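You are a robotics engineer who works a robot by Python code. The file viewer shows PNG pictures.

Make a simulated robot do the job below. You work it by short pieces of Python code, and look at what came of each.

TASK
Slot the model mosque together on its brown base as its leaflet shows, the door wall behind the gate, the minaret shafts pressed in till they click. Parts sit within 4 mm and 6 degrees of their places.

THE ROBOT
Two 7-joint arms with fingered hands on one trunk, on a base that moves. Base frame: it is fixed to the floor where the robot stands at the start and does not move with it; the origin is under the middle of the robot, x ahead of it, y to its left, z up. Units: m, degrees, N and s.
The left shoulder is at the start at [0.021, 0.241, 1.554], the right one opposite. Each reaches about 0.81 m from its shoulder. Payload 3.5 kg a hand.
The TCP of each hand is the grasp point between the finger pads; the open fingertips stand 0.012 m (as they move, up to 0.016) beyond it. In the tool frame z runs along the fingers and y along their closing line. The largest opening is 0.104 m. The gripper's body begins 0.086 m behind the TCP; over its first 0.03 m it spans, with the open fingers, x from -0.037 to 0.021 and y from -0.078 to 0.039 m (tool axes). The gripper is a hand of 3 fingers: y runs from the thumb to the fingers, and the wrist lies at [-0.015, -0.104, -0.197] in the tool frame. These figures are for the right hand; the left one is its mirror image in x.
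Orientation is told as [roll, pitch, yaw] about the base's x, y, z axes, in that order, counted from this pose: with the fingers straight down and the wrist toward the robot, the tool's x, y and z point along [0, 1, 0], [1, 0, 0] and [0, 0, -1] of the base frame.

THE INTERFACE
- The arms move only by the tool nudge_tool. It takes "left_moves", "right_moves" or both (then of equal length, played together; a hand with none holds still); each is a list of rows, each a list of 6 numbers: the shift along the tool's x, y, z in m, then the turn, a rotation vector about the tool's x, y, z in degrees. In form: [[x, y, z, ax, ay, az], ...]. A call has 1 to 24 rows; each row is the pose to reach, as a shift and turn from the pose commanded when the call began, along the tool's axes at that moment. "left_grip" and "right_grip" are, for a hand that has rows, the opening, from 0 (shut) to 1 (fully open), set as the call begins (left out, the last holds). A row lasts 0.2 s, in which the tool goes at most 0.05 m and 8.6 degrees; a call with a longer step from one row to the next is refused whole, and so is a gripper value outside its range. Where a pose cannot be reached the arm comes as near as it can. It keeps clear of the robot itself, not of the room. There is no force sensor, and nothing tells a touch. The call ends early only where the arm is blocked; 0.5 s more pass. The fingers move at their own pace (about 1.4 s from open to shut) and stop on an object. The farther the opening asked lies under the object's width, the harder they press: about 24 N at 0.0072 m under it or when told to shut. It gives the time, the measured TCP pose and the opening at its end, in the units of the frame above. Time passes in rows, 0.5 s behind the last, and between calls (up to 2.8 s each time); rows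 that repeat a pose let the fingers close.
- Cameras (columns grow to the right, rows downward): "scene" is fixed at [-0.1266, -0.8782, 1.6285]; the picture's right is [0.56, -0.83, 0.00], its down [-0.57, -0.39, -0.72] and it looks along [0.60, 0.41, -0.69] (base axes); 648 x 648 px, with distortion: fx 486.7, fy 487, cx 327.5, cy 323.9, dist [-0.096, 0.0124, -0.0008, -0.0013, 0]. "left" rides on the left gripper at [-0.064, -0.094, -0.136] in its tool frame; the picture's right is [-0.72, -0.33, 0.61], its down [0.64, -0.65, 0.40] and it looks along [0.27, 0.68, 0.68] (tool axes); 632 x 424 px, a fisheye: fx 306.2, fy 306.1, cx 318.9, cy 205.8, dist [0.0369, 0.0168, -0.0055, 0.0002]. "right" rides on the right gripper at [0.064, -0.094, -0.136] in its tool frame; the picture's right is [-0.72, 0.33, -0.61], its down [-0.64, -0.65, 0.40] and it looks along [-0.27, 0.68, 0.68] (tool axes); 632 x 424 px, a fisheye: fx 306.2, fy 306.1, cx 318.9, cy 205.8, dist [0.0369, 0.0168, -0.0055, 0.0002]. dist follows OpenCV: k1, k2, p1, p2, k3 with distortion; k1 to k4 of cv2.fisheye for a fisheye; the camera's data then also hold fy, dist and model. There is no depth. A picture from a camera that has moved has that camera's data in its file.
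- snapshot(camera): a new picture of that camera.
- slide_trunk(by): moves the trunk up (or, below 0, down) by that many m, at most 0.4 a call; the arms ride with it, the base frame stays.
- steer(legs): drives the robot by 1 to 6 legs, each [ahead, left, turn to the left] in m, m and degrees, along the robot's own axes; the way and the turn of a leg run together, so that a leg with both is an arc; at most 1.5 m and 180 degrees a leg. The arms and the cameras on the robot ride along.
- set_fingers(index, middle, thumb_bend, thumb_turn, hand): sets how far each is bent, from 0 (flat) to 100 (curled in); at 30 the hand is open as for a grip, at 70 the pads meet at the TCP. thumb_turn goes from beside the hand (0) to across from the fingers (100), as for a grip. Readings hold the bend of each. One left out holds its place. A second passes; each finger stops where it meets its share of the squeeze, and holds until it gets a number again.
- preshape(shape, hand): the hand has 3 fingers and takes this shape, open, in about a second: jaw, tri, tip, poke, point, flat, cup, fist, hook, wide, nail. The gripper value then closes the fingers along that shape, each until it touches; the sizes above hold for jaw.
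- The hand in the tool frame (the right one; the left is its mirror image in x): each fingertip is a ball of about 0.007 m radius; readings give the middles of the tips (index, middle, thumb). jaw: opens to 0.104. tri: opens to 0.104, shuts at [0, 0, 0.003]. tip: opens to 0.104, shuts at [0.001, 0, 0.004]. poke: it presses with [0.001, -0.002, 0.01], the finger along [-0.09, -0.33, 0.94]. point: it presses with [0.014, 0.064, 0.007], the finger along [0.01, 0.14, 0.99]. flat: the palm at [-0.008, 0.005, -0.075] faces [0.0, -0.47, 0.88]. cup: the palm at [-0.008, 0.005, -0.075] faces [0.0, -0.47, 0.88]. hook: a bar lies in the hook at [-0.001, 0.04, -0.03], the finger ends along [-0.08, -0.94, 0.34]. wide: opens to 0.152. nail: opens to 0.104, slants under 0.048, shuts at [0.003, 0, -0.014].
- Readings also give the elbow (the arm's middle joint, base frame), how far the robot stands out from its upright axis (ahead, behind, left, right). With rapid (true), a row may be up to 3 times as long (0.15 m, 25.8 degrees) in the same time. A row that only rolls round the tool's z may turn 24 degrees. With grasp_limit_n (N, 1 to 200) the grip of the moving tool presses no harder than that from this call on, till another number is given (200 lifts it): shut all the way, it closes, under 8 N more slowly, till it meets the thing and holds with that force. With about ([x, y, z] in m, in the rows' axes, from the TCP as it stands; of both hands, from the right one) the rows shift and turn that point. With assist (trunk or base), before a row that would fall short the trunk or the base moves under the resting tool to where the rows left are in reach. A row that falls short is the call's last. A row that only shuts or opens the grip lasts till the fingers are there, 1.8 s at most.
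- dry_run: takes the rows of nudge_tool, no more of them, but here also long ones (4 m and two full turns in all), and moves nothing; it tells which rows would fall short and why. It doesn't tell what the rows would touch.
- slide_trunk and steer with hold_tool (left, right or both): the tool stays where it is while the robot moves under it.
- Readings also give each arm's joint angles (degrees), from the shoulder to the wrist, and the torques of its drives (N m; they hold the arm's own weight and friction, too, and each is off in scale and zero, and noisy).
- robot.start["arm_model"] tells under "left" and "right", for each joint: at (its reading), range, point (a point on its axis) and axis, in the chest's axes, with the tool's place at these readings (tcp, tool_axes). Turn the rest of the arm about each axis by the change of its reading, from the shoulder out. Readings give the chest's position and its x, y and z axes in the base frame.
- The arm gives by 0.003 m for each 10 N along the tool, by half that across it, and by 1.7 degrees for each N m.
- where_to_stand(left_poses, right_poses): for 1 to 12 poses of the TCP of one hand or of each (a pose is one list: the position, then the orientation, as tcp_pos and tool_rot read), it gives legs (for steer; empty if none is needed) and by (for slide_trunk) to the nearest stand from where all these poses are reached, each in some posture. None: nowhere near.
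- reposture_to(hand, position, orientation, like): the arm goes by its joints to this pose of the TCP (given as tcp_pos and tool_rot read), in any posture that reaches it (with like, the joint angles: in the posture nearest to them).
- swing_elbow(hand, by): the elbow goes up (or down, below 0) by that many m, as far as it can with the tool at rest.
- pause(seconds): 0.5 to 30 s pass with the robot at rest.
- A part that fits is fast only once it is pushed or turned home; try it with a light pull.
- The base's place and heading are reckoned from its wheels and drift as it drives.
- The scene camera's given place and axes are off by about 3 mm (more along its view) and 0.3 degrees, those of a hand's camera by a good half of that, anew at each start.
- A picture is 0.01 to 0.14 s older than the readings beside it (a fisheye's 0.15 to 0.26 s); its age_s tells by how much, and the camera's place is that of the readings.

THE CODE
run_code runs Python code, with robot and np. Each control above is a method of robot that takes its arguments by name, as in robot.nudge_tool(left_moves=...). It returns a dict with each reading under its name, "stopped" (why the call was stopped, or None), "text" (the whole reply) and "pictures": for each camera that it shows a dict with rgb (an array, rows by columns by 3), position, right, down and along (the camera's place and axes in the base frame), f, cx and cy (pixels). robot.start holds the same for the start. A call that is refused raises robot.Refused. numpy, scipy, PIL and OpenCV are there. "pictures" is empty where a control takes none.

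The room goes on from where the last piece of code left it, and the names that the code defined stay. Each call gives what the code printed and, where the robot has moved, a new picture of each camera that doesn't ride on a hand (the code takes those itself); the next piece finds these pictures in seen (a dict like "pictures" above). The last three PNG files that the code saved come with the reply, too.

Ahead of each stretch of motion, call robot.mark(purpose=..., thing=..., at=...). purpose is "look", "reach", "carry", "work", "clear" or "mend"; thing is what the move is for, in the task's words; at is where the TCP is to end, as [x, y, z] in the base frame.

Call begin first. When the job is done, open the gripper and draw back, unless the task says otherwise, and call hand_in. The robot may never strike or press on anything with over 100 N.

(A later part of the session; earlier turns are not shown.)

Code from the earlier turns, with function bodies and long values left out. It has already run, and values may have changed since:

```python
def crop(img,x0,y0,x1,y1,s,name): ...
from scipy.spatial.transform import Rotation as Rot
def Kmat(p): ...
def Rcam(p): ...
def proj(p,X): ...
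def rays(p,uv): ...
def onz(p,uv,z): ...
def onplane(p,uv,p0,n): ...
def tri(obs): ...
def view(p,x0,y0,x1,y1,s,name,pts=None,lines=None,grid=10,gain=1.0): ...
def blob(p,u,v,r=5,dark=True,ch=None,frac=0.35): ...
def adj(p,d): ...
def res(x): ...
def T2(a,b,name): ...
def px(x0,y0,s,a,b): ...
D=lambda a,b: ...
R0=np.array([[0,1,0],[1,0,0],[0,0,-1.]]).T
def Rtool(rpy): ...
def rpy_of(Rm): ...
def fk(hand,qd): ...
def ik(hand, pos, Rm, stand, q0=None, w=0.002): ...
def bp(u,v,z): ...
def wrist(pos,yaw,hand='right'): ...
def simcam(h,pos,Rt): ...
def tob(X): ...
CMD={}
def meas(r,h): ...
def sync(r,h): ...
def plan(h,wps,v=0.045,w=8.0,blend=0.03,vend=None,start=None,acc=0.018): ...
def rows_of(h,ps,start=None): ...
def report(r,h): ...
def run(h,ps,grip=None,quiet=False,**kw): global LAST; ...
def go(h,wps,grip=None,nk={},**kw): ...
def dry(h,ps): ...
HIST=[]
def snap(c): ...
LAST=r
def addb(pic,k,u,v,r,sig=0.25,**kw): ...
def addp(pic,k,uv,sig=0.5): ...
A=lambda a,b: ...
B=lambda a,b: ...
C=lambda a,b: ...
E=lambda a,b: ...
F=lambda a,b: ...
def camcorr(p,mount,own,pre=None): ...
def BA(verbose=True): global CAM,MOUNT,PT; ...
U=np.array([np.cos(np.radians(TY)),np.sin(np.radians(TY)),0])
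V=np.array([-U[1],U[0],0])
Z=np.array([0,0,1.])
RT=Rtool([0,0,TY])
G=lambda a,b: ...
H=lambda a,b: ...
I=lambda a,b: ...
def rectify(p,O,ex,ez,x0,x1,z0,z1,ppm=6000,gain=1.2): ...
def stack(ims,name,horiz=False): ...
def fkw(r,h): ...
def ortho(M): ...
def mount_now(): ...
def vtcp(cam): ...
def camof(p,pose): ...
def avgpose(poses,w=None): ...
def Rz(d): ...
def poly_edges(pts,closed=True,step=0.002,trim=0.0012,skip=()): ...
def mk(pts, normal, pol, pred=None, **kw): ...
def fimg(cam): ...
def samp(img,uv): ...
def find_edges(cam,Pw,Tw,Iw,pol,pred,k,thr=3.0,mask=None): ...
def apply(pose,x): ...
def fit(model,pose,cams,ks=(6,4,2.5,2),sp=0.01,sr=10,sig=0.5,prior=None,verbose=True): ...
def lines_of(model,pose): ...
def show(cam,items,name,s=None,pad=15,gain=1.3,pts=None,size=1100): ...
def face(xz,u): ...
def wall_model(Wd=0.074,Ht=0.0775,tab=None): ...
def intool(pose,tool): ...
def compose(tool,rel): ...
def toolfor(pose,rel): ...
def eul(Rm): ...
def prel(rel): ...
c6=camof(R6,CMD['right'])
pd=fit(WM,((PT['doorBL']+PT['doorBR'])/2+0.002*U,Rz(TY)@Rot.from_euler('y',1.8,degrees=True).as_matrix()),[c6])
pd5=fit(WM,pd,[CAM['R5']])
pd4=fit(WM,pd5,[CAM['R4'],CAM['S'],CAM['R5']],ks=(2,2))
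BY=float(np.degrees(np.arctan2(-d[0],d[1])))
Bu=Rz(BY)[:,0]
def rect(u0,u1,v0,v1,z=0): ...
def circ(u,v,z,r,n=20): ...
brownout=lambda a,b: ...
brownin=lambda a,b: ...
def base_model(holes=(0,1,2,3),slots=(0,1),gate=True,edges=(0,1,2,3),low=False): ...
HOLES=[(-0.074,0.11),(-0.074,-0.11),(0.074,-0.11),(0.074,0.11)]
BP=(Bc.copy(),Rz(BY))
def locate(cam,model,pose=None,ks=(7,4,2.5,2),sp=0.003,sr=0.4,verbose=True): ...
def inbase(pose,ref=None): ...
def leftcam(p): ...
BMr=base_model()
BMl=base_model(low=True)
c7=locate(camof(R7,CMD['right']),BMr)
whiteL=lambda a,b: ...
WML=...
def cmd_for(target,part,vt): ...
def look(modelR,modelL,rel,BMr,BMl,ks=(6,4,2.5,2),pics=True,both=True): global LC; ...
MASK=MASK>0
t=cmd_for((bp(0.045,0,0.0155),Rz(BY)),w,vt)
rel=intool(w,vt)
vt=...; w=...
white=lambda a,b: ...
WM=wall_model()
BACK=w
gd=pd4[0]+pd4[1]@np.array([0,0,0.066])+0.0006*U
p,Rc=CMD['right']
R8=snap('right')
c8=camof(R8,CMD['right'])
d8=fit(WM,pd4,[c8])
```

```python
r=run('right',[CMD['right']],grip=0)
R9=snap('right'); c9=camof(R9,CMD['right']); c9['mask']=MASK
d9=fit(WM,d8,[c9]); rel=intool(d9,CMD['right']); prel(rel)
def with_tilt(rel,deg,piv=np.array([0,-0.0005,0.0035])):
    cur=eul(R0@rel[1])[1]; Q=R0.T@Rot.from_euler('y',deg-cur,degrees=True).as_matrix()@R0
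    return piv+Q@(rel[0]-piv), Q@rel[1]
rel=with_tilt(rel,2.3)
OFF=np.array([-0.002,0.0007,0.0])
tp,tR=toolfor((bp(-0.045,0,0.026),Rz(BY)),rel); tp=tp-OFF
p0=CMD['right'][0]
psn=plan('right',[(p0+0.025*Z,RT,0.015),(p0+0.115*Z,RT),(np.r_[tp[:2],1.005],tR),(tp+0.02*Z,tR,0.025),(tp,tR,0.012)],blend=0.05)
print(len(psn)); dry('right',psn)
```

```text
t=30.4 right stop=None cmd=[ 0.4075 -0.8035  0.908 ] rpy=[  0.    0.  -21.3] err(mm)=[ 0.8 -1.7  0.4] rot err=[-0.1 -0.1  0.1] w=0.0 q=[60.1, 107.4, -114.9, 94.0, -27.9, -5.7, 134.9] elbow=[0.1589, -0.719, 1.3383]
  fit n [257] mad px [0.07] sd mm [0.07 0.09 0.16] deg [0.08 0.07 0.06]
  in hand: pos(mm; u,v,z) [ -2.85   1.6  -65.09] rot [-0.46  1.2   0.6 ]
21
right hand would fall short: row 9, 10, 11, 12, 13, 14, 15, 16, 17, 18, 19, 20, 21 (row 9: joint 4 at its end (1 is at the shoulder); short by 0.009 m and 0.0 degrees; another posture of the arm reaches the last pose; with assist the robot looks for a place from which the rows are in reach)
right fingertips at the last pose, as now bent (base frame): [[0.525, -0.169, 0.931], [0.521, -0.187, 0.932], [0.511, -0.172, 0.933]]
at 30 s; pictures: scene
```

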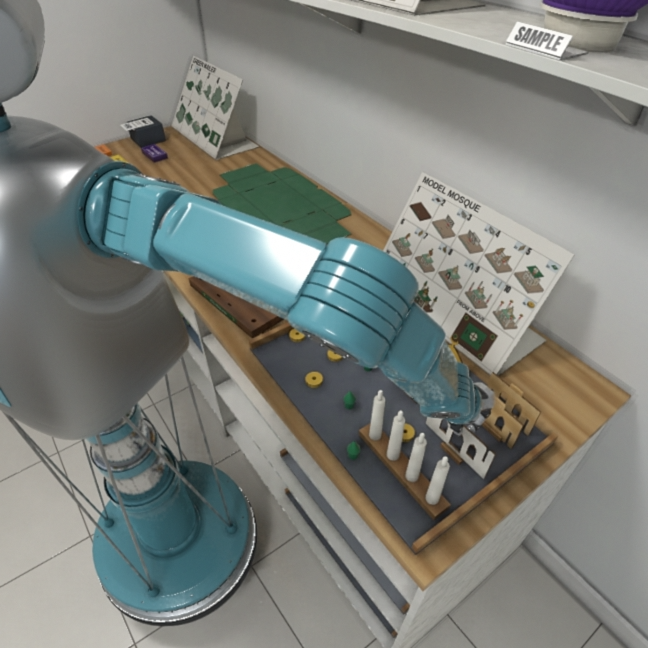

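```python
def tb(u,v,z): return u*U+v*V+z*Z
def shoulder():
    r=LAST; return np.array(r['chest position'])+np.array(r['chest axes']).T@[0.02,-0.2405,0]
def wd(ps): return np.array([np.linalg.norm(p+Rm@[-0.015,-0.104,-0.197]-shoulder()) for p,Rm in ps]).round(2)
Rmid=Rtool([0,-1,-17])
psn=plan('right',[(p0+0.025*Z,RT,0.015),(p0+0.112*Z+0.01*U,RT),(tb(0.715,-0.30,1.01),Rmid),(np.r_[tp[:2],1.0]+0.015*Bu,tR),(tp+0.02*Z,tR,0.025),(tp,tR,0.012)],blend=0.1)
print(len(psn),wd(psn)); dry('right',psn); print(tob([p for p,_ in psn[-9:]]))
```

```text
22 [0.43 0.42 0.41 0.39 0.37 0.35 0.33 0.32 0.31 0.3  0.29 0.29 0.28 0.29 0.29 0.31 0.32 0.35 0.37 0.37 0.38 0.38]
every row is in reach
right fingertips at the last pose, as now bent (base frame): [[0.525, -0.169, 0.931], [0.521, -0.187, 0.932], [0.511, -0.172, 0.933]]
[[ 0.0307 -0.2013  0.1606]
 [ 0.0187 -0.1597  0.1594]
 [ 0.0068 -0.118   0.1582]
 [-0.0052 -0.0764  0.157 ]
 [-0.0172 -0.0348  0.1559]
 [-0.0299 -0.0037  0.144 ]
 [-0.0383 -0.0024  0.1204]
 [-0.0415 -0.0024  0.1017]
 [-0.0415 -0.0024  0.0911]]
at 30 s; pictures: scene
```

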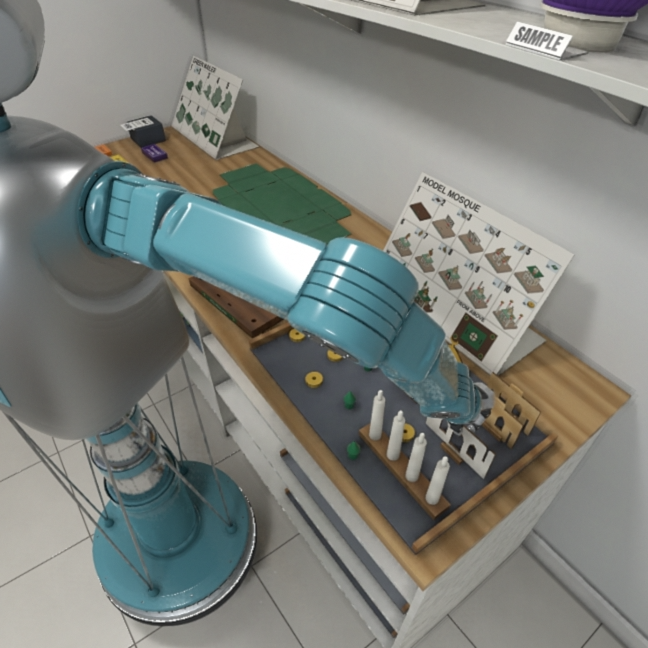

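```python
robot.mark(purpose='carry',thing='door wall',at=[float(x) for x in tp-0.026*Z])
r=run('right',psn)
BMr=base_model(slots=(0,),holes=(0,3),edges=(1,2,3)); BMl=base_model(low=True,slots=(0,),holes=(0,1,3))
c,l,vt,w=look(WM,WML,rel,BMr,BMl,ks=(8,5,3,2))
```

```text
t=36.7 right stop=None cmd=[ 0.52   -0.1744  0.9362] rpy=[  0.5  -2.3 -13.1] err(mm)=[-0.5 -0.1 -2. ] rot err=[ 0.   0.1 -0. ] w=0.0 q=[68.4, 16.9, -100.4, 109.4, 26.4, -100.5, 117.0] elbow=[0.4534, -0.4359, 1.1787]
  fit n [136] mad px [0.11] sd mm [0.14 0.09 0.37] deg [0.22 0.1  0.05]
   model seen off by [-2.05  0.86 -2.92] [0.27 0.08 0.06]
  fit n [198] mad px [0.13] sd mm [0.16 0.39 0.22] deg [0.07 0.06 0.06]
   model seen off by [-0.04 -0.11  0.17] [0.02 0.   0.  ]
tool err [-0.08  0.33  2.83] [-0.27 -0.08 -0.06]
  fit n [255] mad px [0.08] sd mm [0.07 0.08 0.15] deg [0.08 0.07 0.07]
part (right cam) (array([-45.18,  -1.52,  28.27]), array([-0.43,  2.07, -1.31]))
  fit n [256, 151] mad px [0.16, 0.43] sd mm [0.06 0.07 0.09] deg [0.07 0.06 0.03]
part (both) (array([-45.3 ,  -1.51,  28.12]), array([-0.39,  2.2 , -1.28]))
  in hand: pos(mm; u,v,z) [ -6.45   0.28 -65.62] rot [-0.64  4.64 -0.63]
at 37 s; pictures: scene, a.png, b.png
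```

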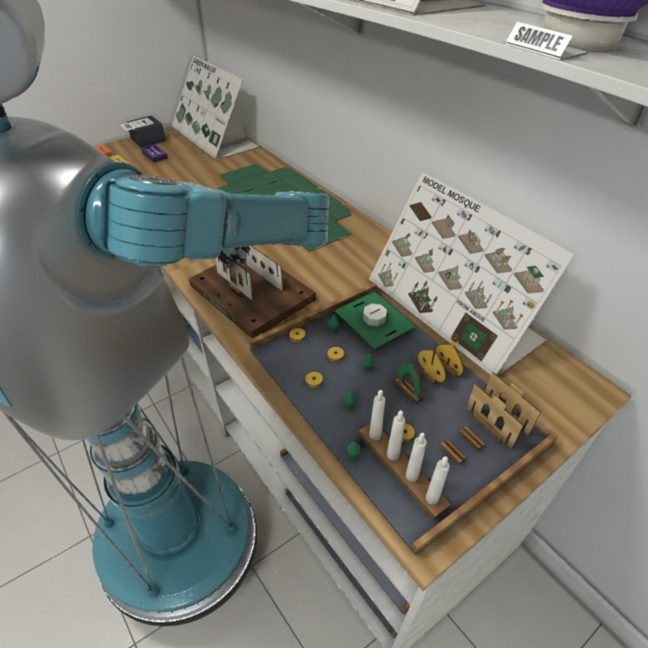

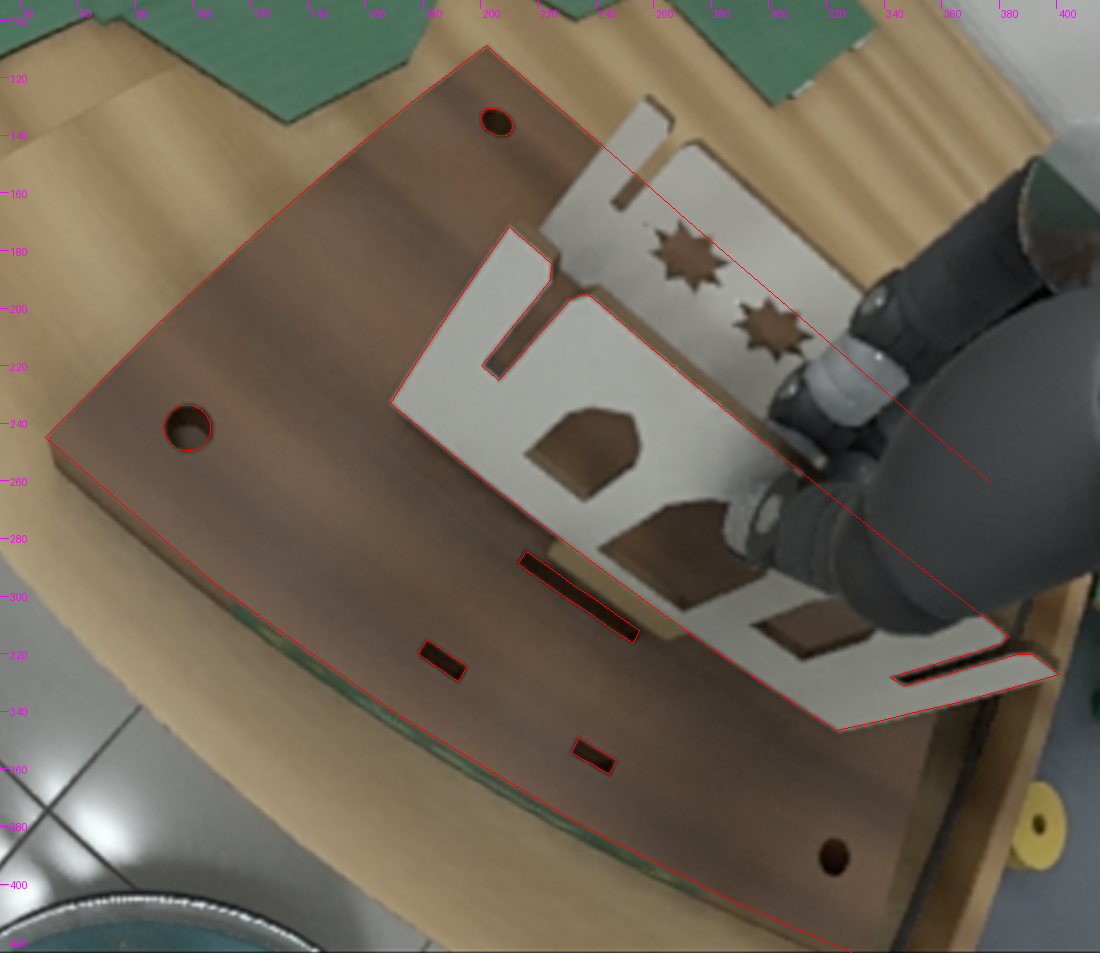

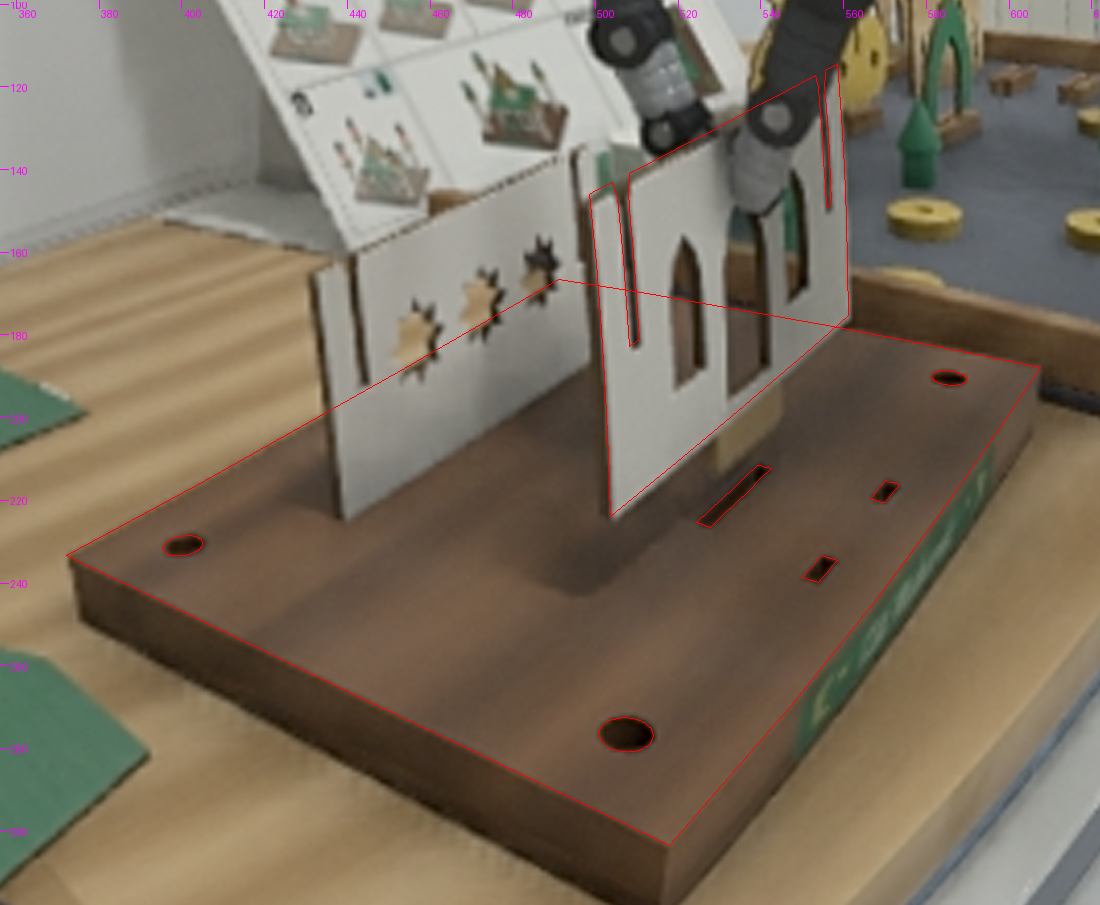

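```python
rel=intool(w,vt)
BMr=base_model(slots=(0,),holes=(0,1,3),edges=(1,2))
c,l,vt,w=look(WM,WML,rel,BMr,BMl,ks=(5,3,2),pics=False)
print(c['age_s'],l['age_s'])
```

```text
fit n [153] mad px [0.11] sd mm [0.09 0.09 0.15] deg [0.17 0.09 0.05]
   model seen off by [-1.89  0.87 -3.28] [0.36 0.03 0.09]
  fit n [197] mad px [0.13] sd mm [0.16 0.39 0.22] deg [0.08 0.06 0.06]
   model seen off by [-0.   -0.01  0.01] [-0.    0.01 -0.01]
tool err [-0.15  0.49  3.22] [-0.36 -0.03 -0.09]
  fit n [255] mad px [0.09] sd mm [0.07 0.08 0.15] deg [0.08 0.07 0.07]
part (right cam) (array([-45.31,  -1.5 ,  28.66]), array([-0.53,  2.09, -1.34]))
  fit n [255, 151] mad px [0.15, 0.42] sd mm [0.06 0.07 0.09] deg [0.07 0.06 0.03]
part (both) (array([-45.41,  -1.48,  28.53]), array([-0.49,  2.21, -1.3 ]))
  in hand: pos(mm; u,v,z) [ -6.43   0.28 -65.6 ] rot [-0.64  4.62 -0.62]
0.204 0.157
at 37 s; pictures: none, as the robot has not moved
```

```python
wl=fit(WML,w,[l],ks=(3,2,2),sp=0.002,sr=0.5); print(inbase(wl))
print('back wall: right',inbase(fit(WM,BACK,[c],ks=(3,2),sp=0.002,sr=1)),'left',inbase(fit(WML,BACK,[l],ks=(3,2),sp=0.002,sr=1)))
def resid(model,pose,cam,k=2):
    for e in model:
        Pw=pose[0]+e['P']@pose[1].T; q,n,ok=find_edges(cam,Pw,e['T']@pose[1].T,e['I']@pose[1].T,e['pol'],e['pred'],k)
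        d=((q-proj(cam,Pw))*n).sum(1); print(np.where(ok,d,np.nan).round(1).tolist())
resid(WML,w,l)
view(l,490,105,575,235,9,'a.png',lines=lines_of(WM,w),gain=1.2)
```

```text
fit n [152] mad px [0.05] sd mm [0.36 1.5  0.73] deg [0.2  0.19 0.15]
(array([-45.56,  -1.72,  27.29]), array([-0.58,  2.24, -1.36]))
  fit n [111] mad px [0.07] sd mm [0.88 0.2  0.99] deg [0.19 0.34 0.32]
  fit n [137] mad px [0.07] sd mm [0.91 1.54 0.92] deg [0.5  0.36 0.54]
back wall: right (array([45.81, -0.4 , -0.64]), array([ 0.05, -1.25,  0.03])) left (array([45.3 , -1.57,  0.11]), array([-0.22, -0.48, -0.5 ]))
[nan, 0.1, 0.0, 0.1, -0.0, -0.2, -0.2, -0.1, -0.1, -0.1, 0.1, 0.2, 0.2, 0.2, 0.1, -0.0, -0.1, -0.1, 0.0, 0.1, 0.2, 0.2, 0.1, 0.1, 0.0, 0.0, 0.0, 0.1, 0.2, 0.3, 0.2, 0.2, 0.2, 0.2, 0.1, 0.1, 0.2, 0.1, -1.4, -1.1, -1.0, -1.0, -0.9, -0.9, -0.9, -0.9, -1.0, -1.0, -0.9, -1.0, -1.0, -0.9, -0.9, -0.9, -0.9, -0.8, -0.8, -0.8, -0.9, -0.9, -0.9, -0.9, -0.8, -0.7, -0.7, -0.6, -0.7, -0.8, -0.9, -0.8, -0.8, -0.9, -0.8, -0.8, -0.7, -0.8, -0.8, -0.8, -0.8, -0.8, -0.8, -0.8, -0.9, -0.9, -0.9, -0.9, -0.9, -0.9, -0.9, -0.8, -0.8, -0.8, -0.8, -0.7, -0.7, -0.7, -0.7, -0.7, -0.7, -0.7, -0.8, -0.8, -0.8, -0.8, -0.8, -0.7, -0.8, -0.8, -0.8, -0.8, -0.6, -0.2, -0.3, -0.3, -0.2, -0.2, -0.2, -0.2, 0.0, 0.2]
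[-0.1, -0.0, -0.0, 0.1, 0.1, 0.1, 0.0, -0.0, -0.1, 0.1, 0.1, 0.1, 0.1, 0.1, 0.1, 1.2, 1.6, -0.3, -0.4, -0.4, -0.3, -0.3, -0.2, -0.1, -0.1, -0.0, 0.1, -0.0, -0.1, -0.2, -0.3, -0.2]
at 37 s; pictures: a.png
```

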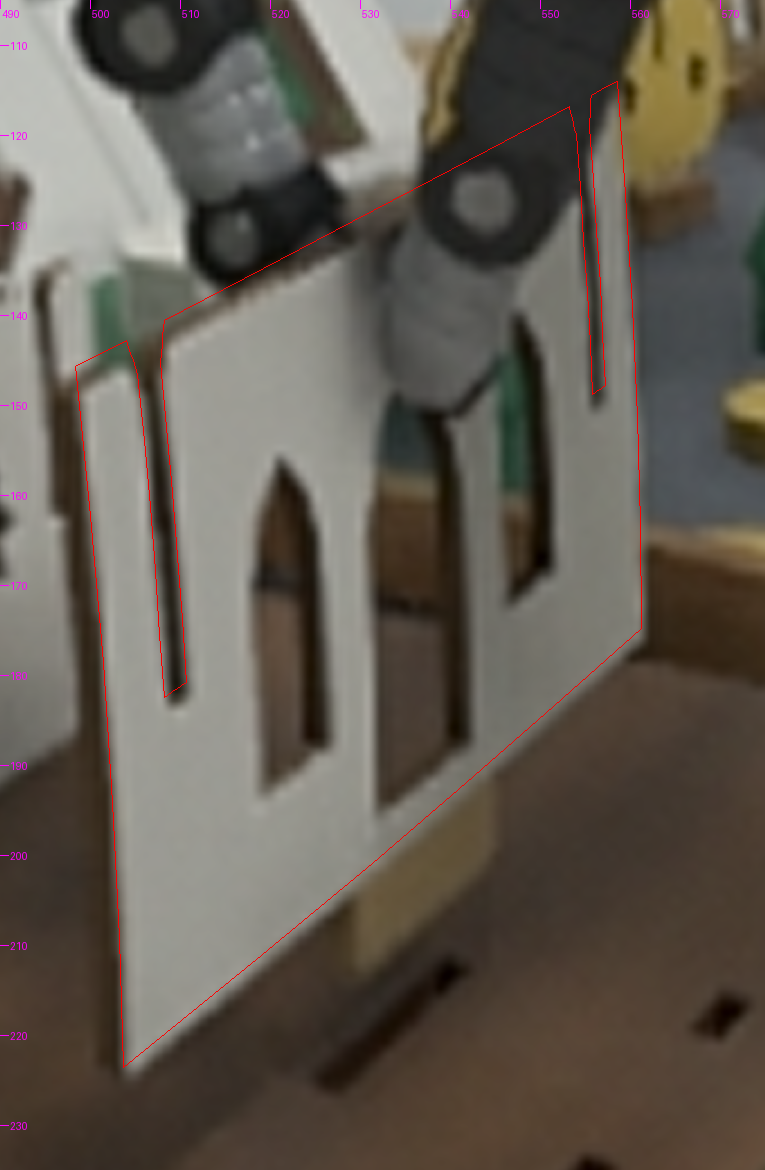

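```python
resid(BMr,BP,c); print(); resid(BMl,BP,l); print(); resid(base_model(),BP,c7)
```

```text
[nan, nan, nan, nan, nan, nan, nan, nan, nan, nan, nan, nan, nan, nan, nan, nan, nan, nan, nan, nan, nan, nan, nan, nan, nan, nan, nan, nan, nan, nan, nan, nan, nan, nan, nan, nan, nan, -0.1, -0.2, nan, nan, nan, -0.1, -0.1, 0.0, 0.0, 0.1, 0.1, 0.0, 0.1, 0.0, 0.2, 0.2]
[-0.1, -0.1, -0.1, -0.0, 0.1, -0.0, -0.1, -0.2, -0.0, -0.0, 0.0, -0.1, -0.2, -0.0, -0.1, 0.1, -0.0, -0.2, -0.1, -0.1, -0.1, -0.1, 0.0, -0.0, -0.0, -0.1, 0.0, -0.0, -0.2, -0.0, -0.1, -0.1, -0.1, -0.0, -0.1, -0.0, -0.1, -0.1, -0.2]
[-0.5, -0.4, -0.3, -0.1, 0.1, 0.3, 0.2, 0.2, 0.1, -0.0, -0.1, -0.3, -0.6, -0.5, -0.6, -1.1, -0.7, -0.7, -0.6, -0.7]
[-0.1, -0.3, -0.3, -0.2, -0.1, -0.2, -0.2, -0.0, 0.0, 0.0, 0.0, -0.1, 0.0, 0.1, 0.1, -0.2, -0.3, -0.1, -0.2, -0.2]
[-0.0, 0.1, 0.1, 0.0, -0.0, 0.1, 0.1, 0.1, 0.1, -0.1, -0.1, -0.0, -0.2, -0.3, -0.2, -0.1, -0.1, -0.0, -0.0, -0.0]
[-0.5, -1.9, -2.0, -2.0, -2.1, nan, nan, nan, nan, nan, nan, nan, -0.2, -0.3, -0.5, -0.0, -0.1, -0.1, 0.0, 0.0, -0.1, 0.0, 0.1, 0.1, 0.0, 0.1, 0.1, 0.1]
[-0.2, 0.2, 0.1, 0.2, 0.0, -0.4, -0.5, -0.3, -0.2, -0.3]
[-0.2, 0.1, 0.1, 0.0, 0.1, -0.2, -0.3, -0.3, -0.2, -0.3]

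[nan, nan, nan, nan, nan, nan, nan, nan, nan, nan, nan, nan, nan, nan, nan, nan, nan, nan, nan, nan, nan, nan, nan, -2.3, nan, nan, nan, nan, nan, nan, nan, nan, nan, nan, nan, nan, nan, nan, nan]
[nan, -1.3, -0.2, 0.1, 0.0, nan, nan, nan, nan, -1.3, -0.1, 0.2, -0.1, nan, nan, nan, nan, nan, -0.5, -0.1, -0.1, 0.0, nan, nan, nan, nan, nan, nan, nan, nan, -0.2, -0.1, -0.0, -0.2, -0.2, -0.2, -0.1, 0.0, -0.0, -0.1, 0.2, 0.1, 0.0, -0.0, 0.1, 0.0, -0.1, 0.0, 0.0, 0.0, 0.3, 0.1, 0.1]
[0.7, -0.3, -0.3, -0.2, -0.2, -0.2, -0.0, -0.1, 0.1, -0.0, 0.0, -0.0, -0.1, -0.0, -0.2, -0.3, -0.3, -0.3, -0.1, -0.1, 0.1, 0.1, -0.1, -0.2, -0.2, -0.2, -0.2, -0.1, -0.1, -0.0, -0.0, -0.2, -0.2, -0.3, -0.1, 0.0, 0.1, -0.1, -0.1]
[0.0, -0.0, -0.0, 0.0, 0.1, -0.0, 0.1, -0.1, -0.1, -0.0, -0.1, nan, nan, nan, nan, nan, nan, nan, nan, nan, nan, nan, nan, nan, nan, nan, nan, nan, nan, nan, nan, nan, nan, nan, nan, nan, nan, nan, nan, nan, nan, nan, nan, nan, nan, nan, nan, nan, nan, nan, -2.0, -1.3, -0.7]
[-0.2, -0.0, 0.2, 0.2, 0.2, 0.1, 0.3, 0.3, 0.3, 0.2, 0.1, -0.2, -0.2, -0.3, -0.3, -0.4, -0.4, -0.2, -0.4, -0.3]
[0.3, 0.1, -0.2, -0.0, 0.1, -0.0, 0.0, 0.2, 0.2, 0.2, 0.4, 0.3, 0.1, 0.2, 0.3, 0.1, 0.1, 0.2, 0.2, 0.2]
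[0.2, 0.3, 0.6, 0.6, 0.4, 0.1, 0.2, 0.1, 0.0, 0.1, -0.0, -0.1, -0.1, -0.1, -0.1, -0.3, -0.3, 0.1, 0.3, 0.2]
[-0.1, 0.2, 0.2, -0.1, -0.2, -0.1, -0.1, -0.1, 0.0, -0.0, -0.2, -0.2, -0.3, -0.5, -0.3, 0.1, -0.0, 0.1, 0.1, 0.0, 0.1, 0.0, 0.0, 0.2, -0.0, -0.0, -0.1, -0.5]
[0.0, 0.2, 0.2, 0.0, -0.3, -0.0, -0.1, -0.0, -0.2, -0.3]
[-0.1, 0.2, 0.1, -0.0, -0.1, -0.1, -0.2, -0.1, 0.0, -0.3]

[nan, nan, nan, nan, nan, nan, nan, nan, nan, nan, nan, nan, nan, nan, nan, nan, nan, nan, nan, nan, nan, nan, nan, nan, nan, nan, nan, nan, nan, nan, 0.0, -0.0, -0.1, 0.0, nan, nan, nan, nan, nan]
[nan, nan, nan, nan, nan, nan, nan, nan, nan, nan, nan, nan, nan, nan, nan, nan, nan, nan, nan, nan, nan, nan, nan, nan, nan, nan, nan, nan, nan, nan, nan, nan, nan, nan, nan, nan, nan, 0.1, nan, nan, nan, nan, 0.1, -0.0, -0.0, 0.1, -0.0, -0.0, -0.1, -0.2, 0.0, -0.1, -0.1]
[-0.2, -0.2, -0.1, -0.1, -0.1, -0.1, -0.1, -0.1, -0.1, -0.1, -0.2, -0.1, -0.1, -0.1, -0.0, -0.1, -0.0, -0.1, -0.2, -0.2, -0.2, -0.2, -0.2, -0.1, -0.1, 0.0, -0.0, -0.0, -0.1, -0.0, -0.0, -0.1, -0.0, -0.0, -0.1, 0.0, -0.0, nan, nan]
[nan, nan, 0.2, 0.1, 0.1, 0.1, 0.0, -0.2, nan, -0.0, 0.0, -0.1, 0.1, nan, nan, 0.1, -0.1, -0.2, 0.0, nan, nan, nan, nan, nan, nan, nan, nan, nan, nan, nan, nan, nan, nan, nan, nan, nan, nan, nan, nan, nan, nan, nan, nan, nan, nan, nan, nan, nan, nan, nan, nan, nan, nan]
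[-0.7, -0.5, -0.2, 0.0, 0.1, 0.2, 0.2, 0.2, 0.2, 0.2, -0.1, -0.1, -0.3, -0.4, -0.6, -0.7, -0.8, -0.8, -0.9, -0.7]
[nan, nan, nan, nan, nan, nan, nan, nan, nan, nan, nan, nan, nan, nan, nan, nan, nan, nan, nan, nan]
[nan, nan, nan, nan, nan, nan, nan, nan, nan, nan, nan, nan, nan, nan, nan, nan, nan, nan, nan, nan]
[-0.1, -0.1, 0.0, 0.0, 0.1, 0.1, 0.0, -0.1, -0.4, -0.5, -0.5, -0.6, -0.7, -0.5, -0.7, -0.4, -0.4, -0.4, -0.3, -0.0]
[-0.1, -0.1, 0.1, 0.2, 0.0, 0.0, 0.2, 0.0, 0.0, 0.1, 0.1, 0.0, 0.0, 0.1, -0.4, 0.0, 0.2, 0.3, 0.2, 0.1, 0.1, 0.3, 0.2, 0.1, 0.2, 0.0, 0.2, 0.0]
[nan, nan, nan, nan, nan, nan, nan, nan, nan, nan, nan, nan, nan, nan, -0.5, -0.2, -0.3, nan, nan, nan, nan, nan, nan, nan, nan, nan, nan, nan]
[nan, nan, nan, nan, nan, nan, nan, nan, nan, nan]
[-0.0, 0.3, 0.4, 0.3, 0.2, -0.1, -0.3, -0.2, -0.3, -0.2]
at 37 s; pictures: none, as the robot has not moved
```

```python
print([(c_,p['age_s']) for c_,p in HIST[-4:]])
for i in range(5):
    Lp=snap('left'); ll=leftcam(Lp); wl=fit(WML,w,[ll],ks=(3,2,2),sp=0.002,sr=0.5,verbose=False)
    Rp=snap('right'); cc=camof(Rp,vt); cc['mask']=MASK; cc=locate(cc,BMr,verbose=False)
    print(Lp['age_s'],inbase(wl)[0],Rp['age_s'],((vtcp(cc)[0]-CMD['right'][0])*1000).round(2),Rp['position'])
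```

```text
[('right', 0.204), ('left', 0.157), ('right', 0.204), ('left', 0.157)]
0.157 [-45.56  -1.72  27.28] 0.204 [-0.19  0.73  3.19] [ 0.4361 -0.0918  1.0657]
0.157 [-45.56  -1.72  27.29] 0.204 [-0.19  0.7   3.2 ] [ 0.4361 -0.0918  1.0657]
0.157 [-45.56  -1.72  27.3 ] 0.204 [-0.19  0.73  3.2 ] [ 0.4361 -0.0918  1.0657]
0.157 [-45.57  -1.71  27.3 ] 0.204 [-0.19  0.68  3.21] [ 0.4361 -0.0918  1.0657]
0.157 [-45.57  -1.71  27.29] 0.204 [-0.2   0.73  3.21] [ 0.4361 -0.0918  1.0657]
at 37 s; pictures: none, as the robot has not moved
```

```python
def settle():
    global LAST
    LAST=robot.pause(seconds=0.5); report(LAST,'right')
def base_model(holes=(0,1,2,3),slots=(0,1),gate=True,edges=(0,1,2,3),low=False,skip=()):
    M=[]; HU,HV=0.0998,0.1345
    o=rect(-HU,HU,-HV,HV)   # sides: 0 right, 1 back, 2 left, 3 front
    for i in edges:
        pol=1 if (low and i in(2,3)) else -1
        M.append(mk([o[i],o[(i+1)%4]],(0,0,1),pol,brownin if pol<0 else (lambda a,b:(a[:,0]>a[:,1]*1.05)&(b[:,0]>b[:,1]*1.05)),closed=False,step=0.005,trim=0.004))
    for i in holes:
        u,v=HOLES[i]; M.append(mk(circ(u,v,0,0.0061),(0,0,1),-1,brownout))
    for i in slots:
        u=(-0.045,0.045)[i]; M.append(mk(rect(u-0.00225,u+0.00225,-0.0203,0.0203),(0,0,1),-1,brownout,step=0.003,skip=skip))
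    if gate:
        for v in(-0.024,0.024): M.append(mk(rect(-0.0817-0.00225,-0.0817+0.00225,v-0.0063,v+0.0063),(0,0,1),-1,brownout,step=0.003))
    return M
settle()
BMr=base_model(slots=(0,),holes=(0,1,3),edges=(1,2),skip=(1,)); BMl=base_model(low=True,slots=(0,),holes=(0,1,3),edges=(1,2,3))
c,l,vt,w=look(WM,WML,rel,BMr,BMl,ks=(5,3,2),pics=False)
```

```text
t=37.2 right stop=None cmd=[ 0.52   -0.1744  0.9362] rpy=[  0.5  -2.3 -13.1] err(mm)=[-0.6 -0.1 -2.2] rot err=[0.1 0.1 0. ] w=0.0 q=[68.4, 16.9, -100.4, 109.4, 26.3, -100.4, 117.0] elbow=[0.4534, -0.4359, 1.1787]
  fit n [149] mad px [0.13] sd mm [0.09 0.09 0.14] deg [0.15 0.08 0.05]
   model seen off by [-1.67  0.4   1.44] [0.29 0.02 0.02]
  fit n [189] mad px [0.12] sd mm [0.16 0.39 0.22] deg [0.08 0.06 0.06]
   model seen off by [ 0.05  0.18 -0.09] [0.01 0.01 0.01]
tool err [-0.35  0.77 -1.49] [-0.29 -0.02 -0.02]
  fit n [255] mad px [0.08] sd mm [0.07 0.08 0.15] deg [0.08 0.07 0.07]
part (right cam) (array([-45.62,  -1.19,  23.95]), array([-0.46,  2.14, -1.27]))
  fit n [255, 150] mad px [0.11, 0.22] sd mm [0.05 0.07 0.09] deg [0.06 0.06 0.03]
part (both) (array([-45.71,  -1.19,  24.35]), array([-0.47,  2.07, -1.22]))
  in hand: pos(mm; u,v,z) [ -6.41   0.27 -65.08] rot [-0.69  4.44 -0.6 ]
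at 37 s; pictures: scene
```

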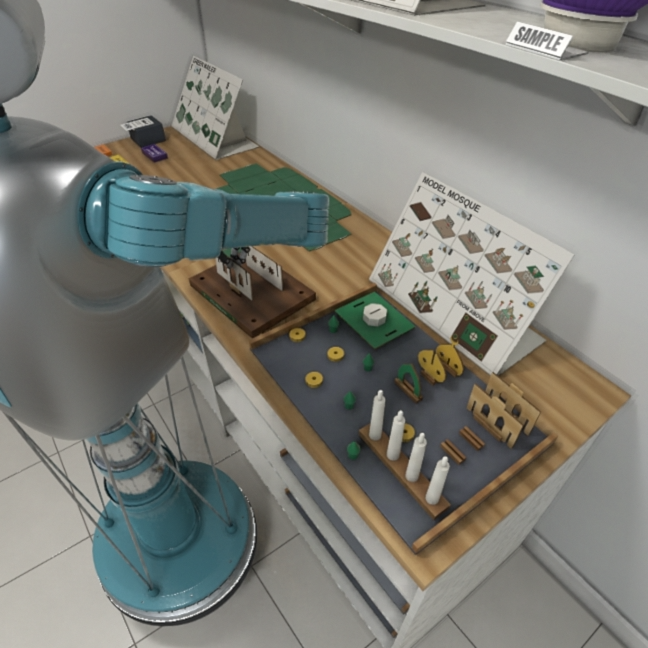

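```python
def tipoff(w,target,tip):
    d=(w[0]+w[1]@tip)-(target[0]+target[1]@tip); return BP[1].T@d*1000
OFF=vt[0]-CMD['right'][0]; rel=intool(w,vt)
T=(bp(-0.0448,0,0.0),Rz(BY))
t=cmd_for((T[0]+0.0165*Z,T[1]),w,vt)
r=go('right',[(t[0]+0.003*Z,t[1]),t],v=0.006,w=2,vend=0.002); settle()
c,l,vt,w=look(WM,WML,rel,BMr,BMl,ks=(4,3,2),pics=False)
e=tipoff(w,T,np.array([0,0,-0.014])); print('tip',e)
OFF=vt[0]-CMD['right'][0]; rel=intool(w,vt)
if np.abs(e[:2]).max()<1.0:
    t=cmd_for((T[0]+0.0148*Z,T[1]),w,vt)
    robot.mark(purpose='work',thing='door wall into its slot',at=[float(x) for x in t[0]-0.0148*Z])
    r=go('right',[(t[0],t[1],0.003),(t[0]-0.004*Z,t[1],0.003),(t[0]-0.0158*Z,t[1],0.005)],w=2,vend=0.003,blend=0.001); settle()
    c,l,vt,w=look(WM,WML,rel,base_model(slots=(),holes=(0,1,3),edges=(1,2)),base_model(low=True,slots=(),holes=(0,1,3),edges=(1,2,3)),ks=(6,3,2))
```

```text
t=38.0 right stop=None cmd=[ 0.5188 -0.1734  0.9284] rpy=[  0.9  -4.4 -11.9] err(mm)=[-0.7 -0.9 -0.1] rot err=[-0.  -0.   0.1] w=0.0003 q=[67.6, 16.5, -102.4, 109.5, 22.8, -100.3, 117.9] elbow=[0.4501, -0.4357, 1.1747]
t=38.5 right stop=None cmd=[ 0.5188 -0.1734  0.9284] rpy=[  0.9  -4.4 -11.9] err(mm)=[-0.7 -0.9 -0.1] rot err=[ 0.  -0.1  0.1] w=0.0003 q=[67.6, 16.5, -102.4, 109.6, 22.7, -100.3, 117.9] elbow=[0.449, -0.4348, 1.1761]
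  fit n [151] mad px [0.09] sd mm [0.09 0.08 0.13] deg [0.13 0.07 0.05]
   model seen off by [ 0.66  0.35 -0.45] [ 0.28  0.1  -0.06]
  fit n [196] mad px [0.13] sd mm [0.16 0.39 0.22] deg [0.08 0.06 0.06]
   model seen off by [-0.12  0.   -0.  ] [ 0.   -0.01 -0.03]
tool err [-1.16  0.79 -1.15] [-0.28 -0.1   0.06]
  fit n [256] mad px [0.07] sd mm [0.08 0.08 0.14] deg [0.08 0.06 0.07]
part (right cam) (array([-45.28,  -1.18,  16.67]), array([-0.94, -0.12,  0.67]))
  fit n [254, 150] mad px [0.09, 0.16] sd mm [0.05 0.07 0.09] deg [0.06 0.05 0.03]
part (both) (array([-45.32,  -1.19,  16.89]), array([-0.95, -0.17,  0.7 ]))
  in hand: pos(mm; u,v,z) [ -6.22  -0.78 -65.03] rot [-1.61  4.35  0.01]
tip [-0.4733 -1.4234 16.8879]
at 38 s; pictures: scene
```

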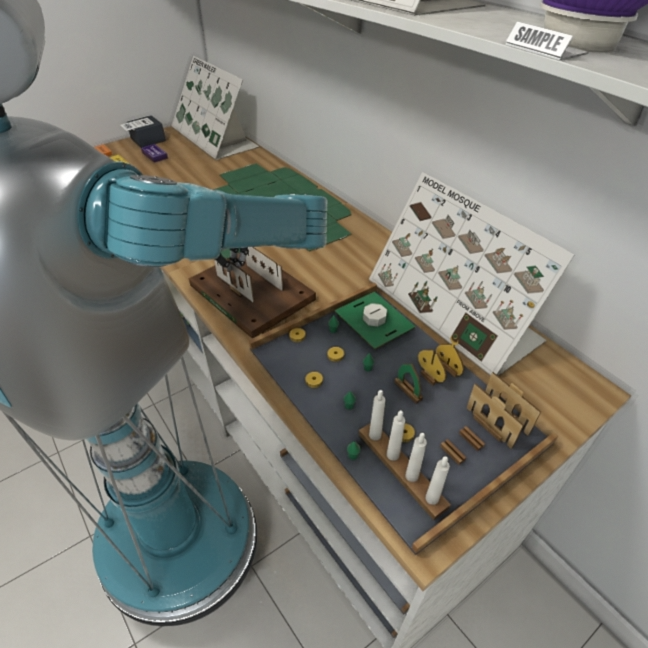

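```python
t=cmd_for((T[0]+0.0152*Z,T[1]),w,vt)
robot.mark(purpose='work',thing='door wall into its slot',at=[float(x) for x in t[0]-0.0152*Z])
ps=[t,(t[0]-0.0012*Z,t[1]),(t[0]-0.004*Z,t[1]),(t[0]-0.008*Z,t[1])]
r=run('right',ps); settle()
BMr=base_model(slots=(),holes=(0,1,3),edges=(1,2)); BMl=base_model(low=True,slots=(),holes=(0,1,3),edges=(1,2,3))
c,l,vt,w=look(WM,WML,rel,BMr,BMl,ks=(6,3,2),pics=False)
if inbase(w)[0][2]<9.5:
    rel=intool(w,vt); z=inbase(w)[0][2]/1000; p,Rc=CMD['right']
    r=go('right',[(p-(z+0.001)*Z,Rc)],v=0.004,vend=0.003)
    robot.mark(purpose='clear',thing='door wall',at=[float(x) for x in CMD['right'][0]])
    r=run('right',[CMD['right']],grip=0.22)
    c,l,vt,w=look(WM,WML,rel,BMr,BMl,ks=(6,3,2))
```

```text
t=39.5 right stop=None cmd=[ 0.5195 -0.1735  0.9187] rpy=[  1.9  -4.2 -12.7] err(mm)=[-2.8 -0.9 -1.4] rot err=[ 0.1 -0.1 -0. ] w=0.0003 q=[66.3, 16.8, -102.7, 108.6, 21.4, -99.1, 119.0] elbow=[0.447, -0.4367, 1.1686]
t=40.0 right stop=None cmd=[ 0.5195 -0.1735  0.9187] rpy=[  1.9  -4.2 -12.7] err(mm)=[-2.8 -1.1 -1.4] rot err=[ 0.1 -0.1  0.1] w=0.0003 q=[66.3, 16.8, -102.8, 108.6, 21.4, -99.1, 119.0] elbow=[0.447, -0.4367, 1.1686]
  fit n [139] mad px [0.11] sd mm [0.09 0.08 0.12] deg [0.12 0.07 0.05]
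   model seen off by [0.58 1.4  0.08] [0.36 0.1  0.07]
  fit n [168] mad px [0.12] sd mm [0.17 0.39 0.23] deg [0.08 0.06 0.06]
   model seen off by [0.08 0.   0.01] [-0.   -0.    0.03]
tool err [-1.85 -0.1  -1.35] [-0.36 -0.1  -0.07]
  fit n [254] mad px [0.08] sd mm [0.08 0.08 0.15] deg [0.08 0.06 0.07]
part (right cam) (array([-44.35,  -0.57,   6.73]), array([ 0.34, -0.77,  1.19]))
  fit n [254, 150] mad px [0.1, 0.14] sd mm [0.06 0.07 0.09] deg [0.06 0.05 0.03]
part (both) (array([-44.46,  -0.55,   7.08]), array([ 0.37, -0.84,  1.28]))
  in hand: pos(mm; u,v,z) [ -5.42  -0.22 -65.03] rot [-1.06  3.57  1.43]
t=41.0 right stop=None cmd=[ 0.5195 -0.1735  0.9107] rpy=[  1.9  -4.2 -12.7] err(mm)=[-0.5 -1.4 -0.3] rot err=[ 0.1 -0.1  0.1] w=0.0004 q=[66.5, 16.3, -104.1, 107.3, 21.4, -97.8, 119.9] elbow=[0.4503, -0.4367, 1.167]
t=42.4 right stop=None cmd=[ 0.5195 -0.1735  0.9107] rpy=[  1.9  -4.2 -12.7] err(mm)=[-0.6 -1.4 -0.6] rot err=[ 0.1 -0.1  0.1] w=0.0218 q=[66.5, 16.4, -104.1, 107.3, 21.4, -97.7, 119.9] elbow=[0.4503, -0.4367, 1.167]
  fit n [139] mad px [0.11] sd mm [0.09 0.08 0.11] deg [0.11 0.06 0.04]
   model seen off by [-0.29  0.79  0.34] [0.37 0.09 0.04]
  fit n [168] mad px [0.13] sd mm [0.17 0.39 0.23] deg [0.08 0.06 0.06]
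   model seen off by [ 0.06 -0.02 -0.07] [-0.02 -0.01  0.  ]
tool err [-0.95  0.44 -1.61] [-0.37 -0.09 -0.04]
  fit n [201] mad px [0.11] sd mm [0.09 0.08 0.21] deg [0.08 0.08 0.08]
part (right cam) (array([-44.26,  -0.24,  -1.2 ]), array([-0.19, -0.54,  1.03]))
  fit n [200, 128] mad px [0.11, 0.17] sd mm [0.06 0.07 0.1 ] deg [0.07 0.06 0.04]
part (both) (array([-44.4 ,  -0.22,  -0.65]), array([-0.14, -0.69,  1.18]))
  in hand: pos(mm; u,v,z) [ -6.06  -0.59 -64.36] rot [-1.57  3.7   1.31]
at 42 s; pictures: scene, a.png, b.png
```

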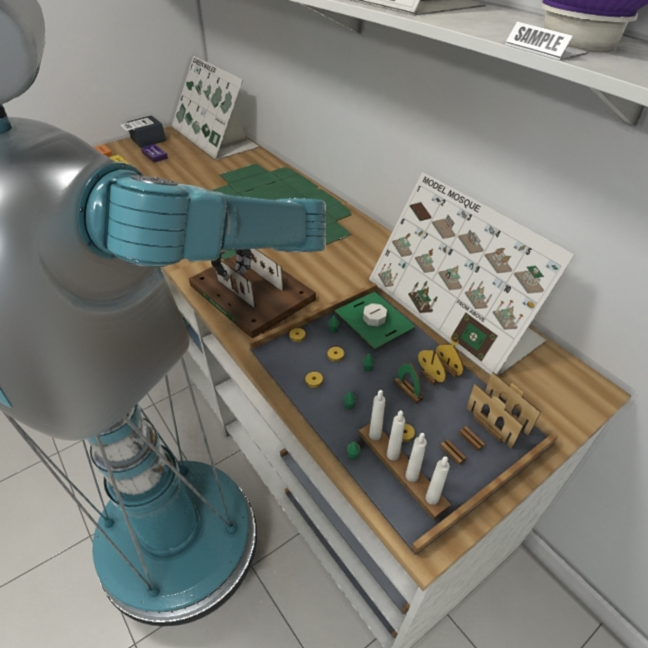

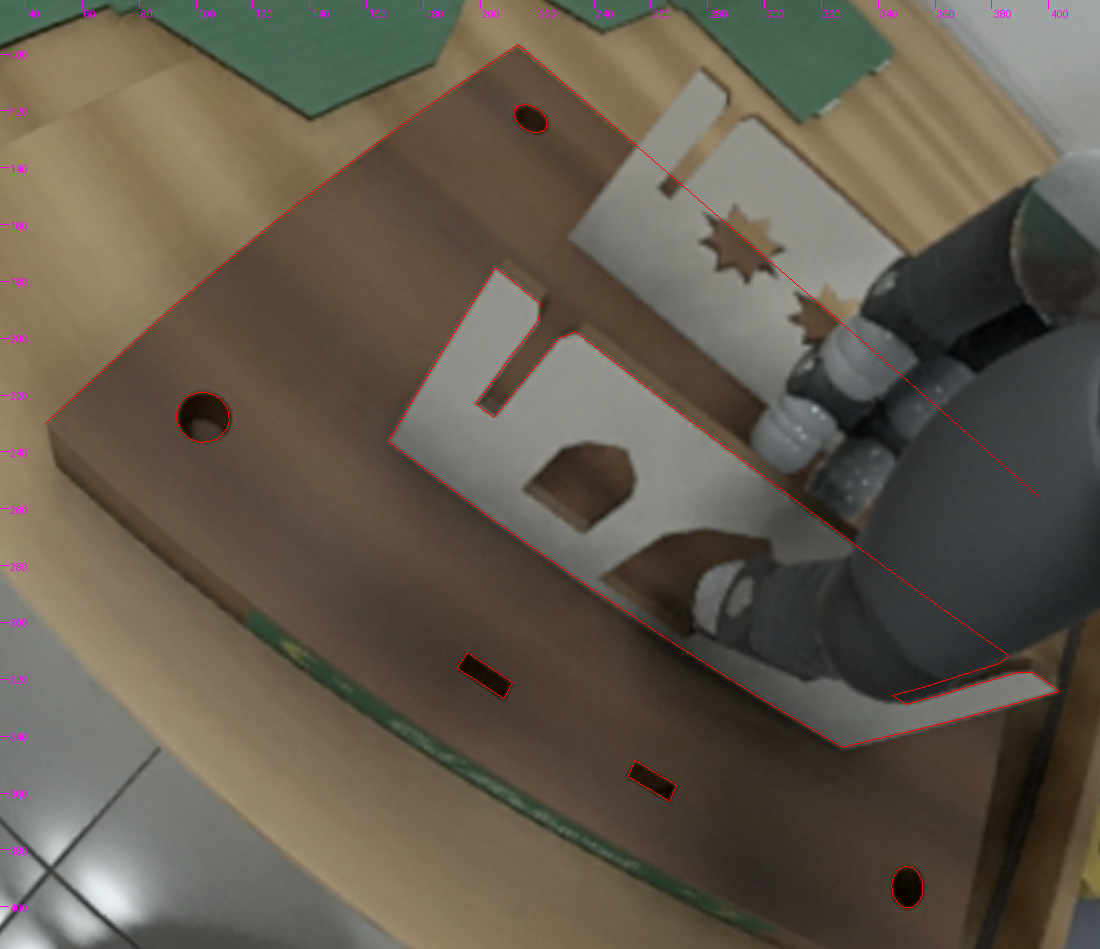

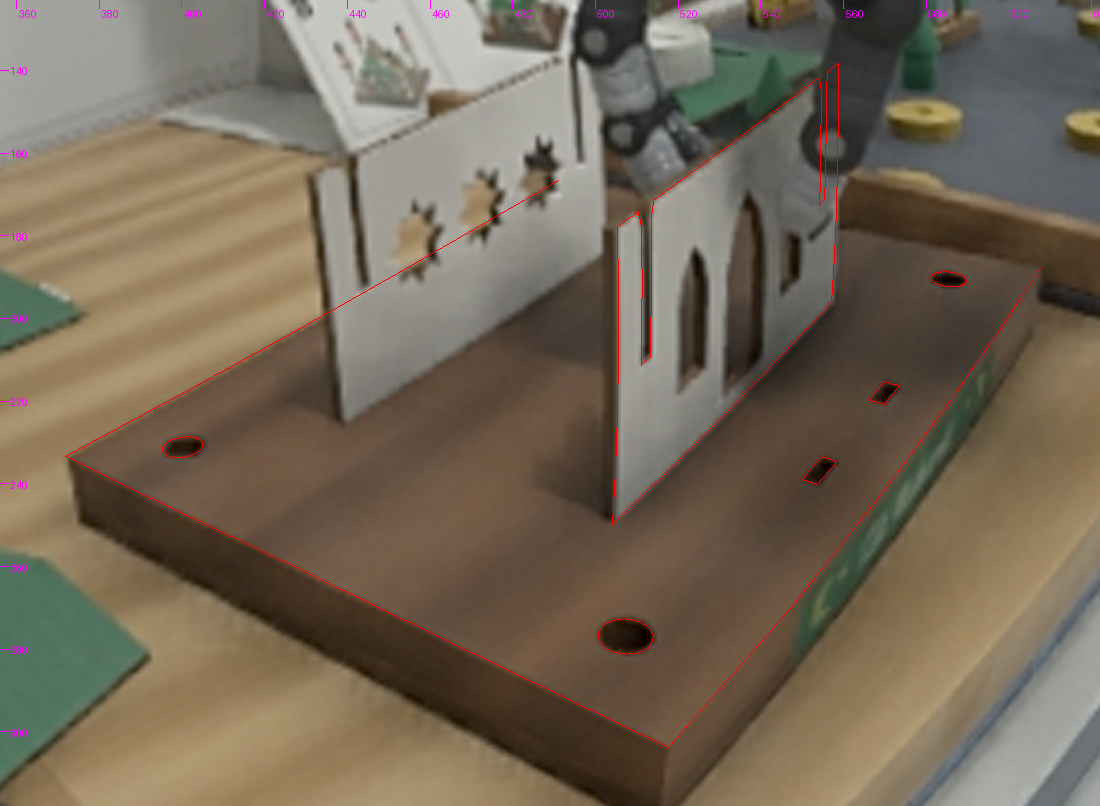

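```python
DOOR=w
Sx=snap('scene'); Sx={**CAM['S'],'rgb':Sx['rgb']}
O=(PT['s1nL']+PT['s1nR'])/2; print('side1',O@U,O@V,np.linalg.norm(PT['s1nL']-PT['s1nR']),PT['side1TL']@U,PT['side1TL']@V,'side2',PT['s2nL']@U,PT['s2nL']@V,PT['side2TL']@U)
ez=Z+U*((PT['side1TL']-O)@U)/0.039
O1=O-0.039*ez
stack([rectify(CAM['R5'],O1,-V,ez,-0.07,0.07,-0.01,0.1,ppm=5500),rectify(Sx,O1,-V,ez,-0.07,0.07,-0.01,0.1,ppm=5500)],'a.png')
# thickness of the door wall from its top edge
for cam,pp in((c6,pd),(CAM['R5'],pd5)):
    ts=np.arange(-0.004,0.006,0.0005)
    print([int(samp(np.asarray(cam['rgb']).astype(float),proj(cam,pp[0]+np.array([[t_,v_,0.0775] for v_ in np.linspace(-0.02,0.04,30)])@pp[1].T))[:,0].mean()) for t_ in ts])
    print([int(samp(np.asarray(cam['rgb']).astype(float),proj(cam,pp[0]+np.array([[t_,v_,0.0775] for v_ in np.linspace(0.03,0.05,30)])@pp[1].T))[:,0].mean()) for t_ in ts])
print(ts*1000)
```

```text
side1 0.7658944635108488 -0.6000896489394659 0.08988432119055435 0.7663979104607569 -0.5414481272037106 side2 0.8161556714972564 -0.5554235910110292 0.8175031647418218
[149, 150, 152, 145, 109, 74, 67, 70, 71, 71, 69, 58, 44, 37, 35, 35, 37, 41, 42, 40]
[150, 151, 154, 148, 113, 78, 73, 76, 78, 78, 76, 65, 52, 45, 43, 42, 45, 50, 50, 48]
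[147, 149, 150, 140, 111, 83, 74, 76, 78, 78, 74, 61, 44, 32, 28, 27, 27, 27, 26, 25]
[146, 148, 149, 140, 109, 80, 74, 76, 78, 78, 74, 61, 45, 35, 32, 32, 32, 31, 31, 31]
[-4.  -3.5 -3.  -2.5 -2.  -1.5 -1.  -0.5  0.   0.5  1.   1.5  2.   2.5  3.   3.5  4.   4.5  5.   5.5]
at 42 s; pictures: a.png
```

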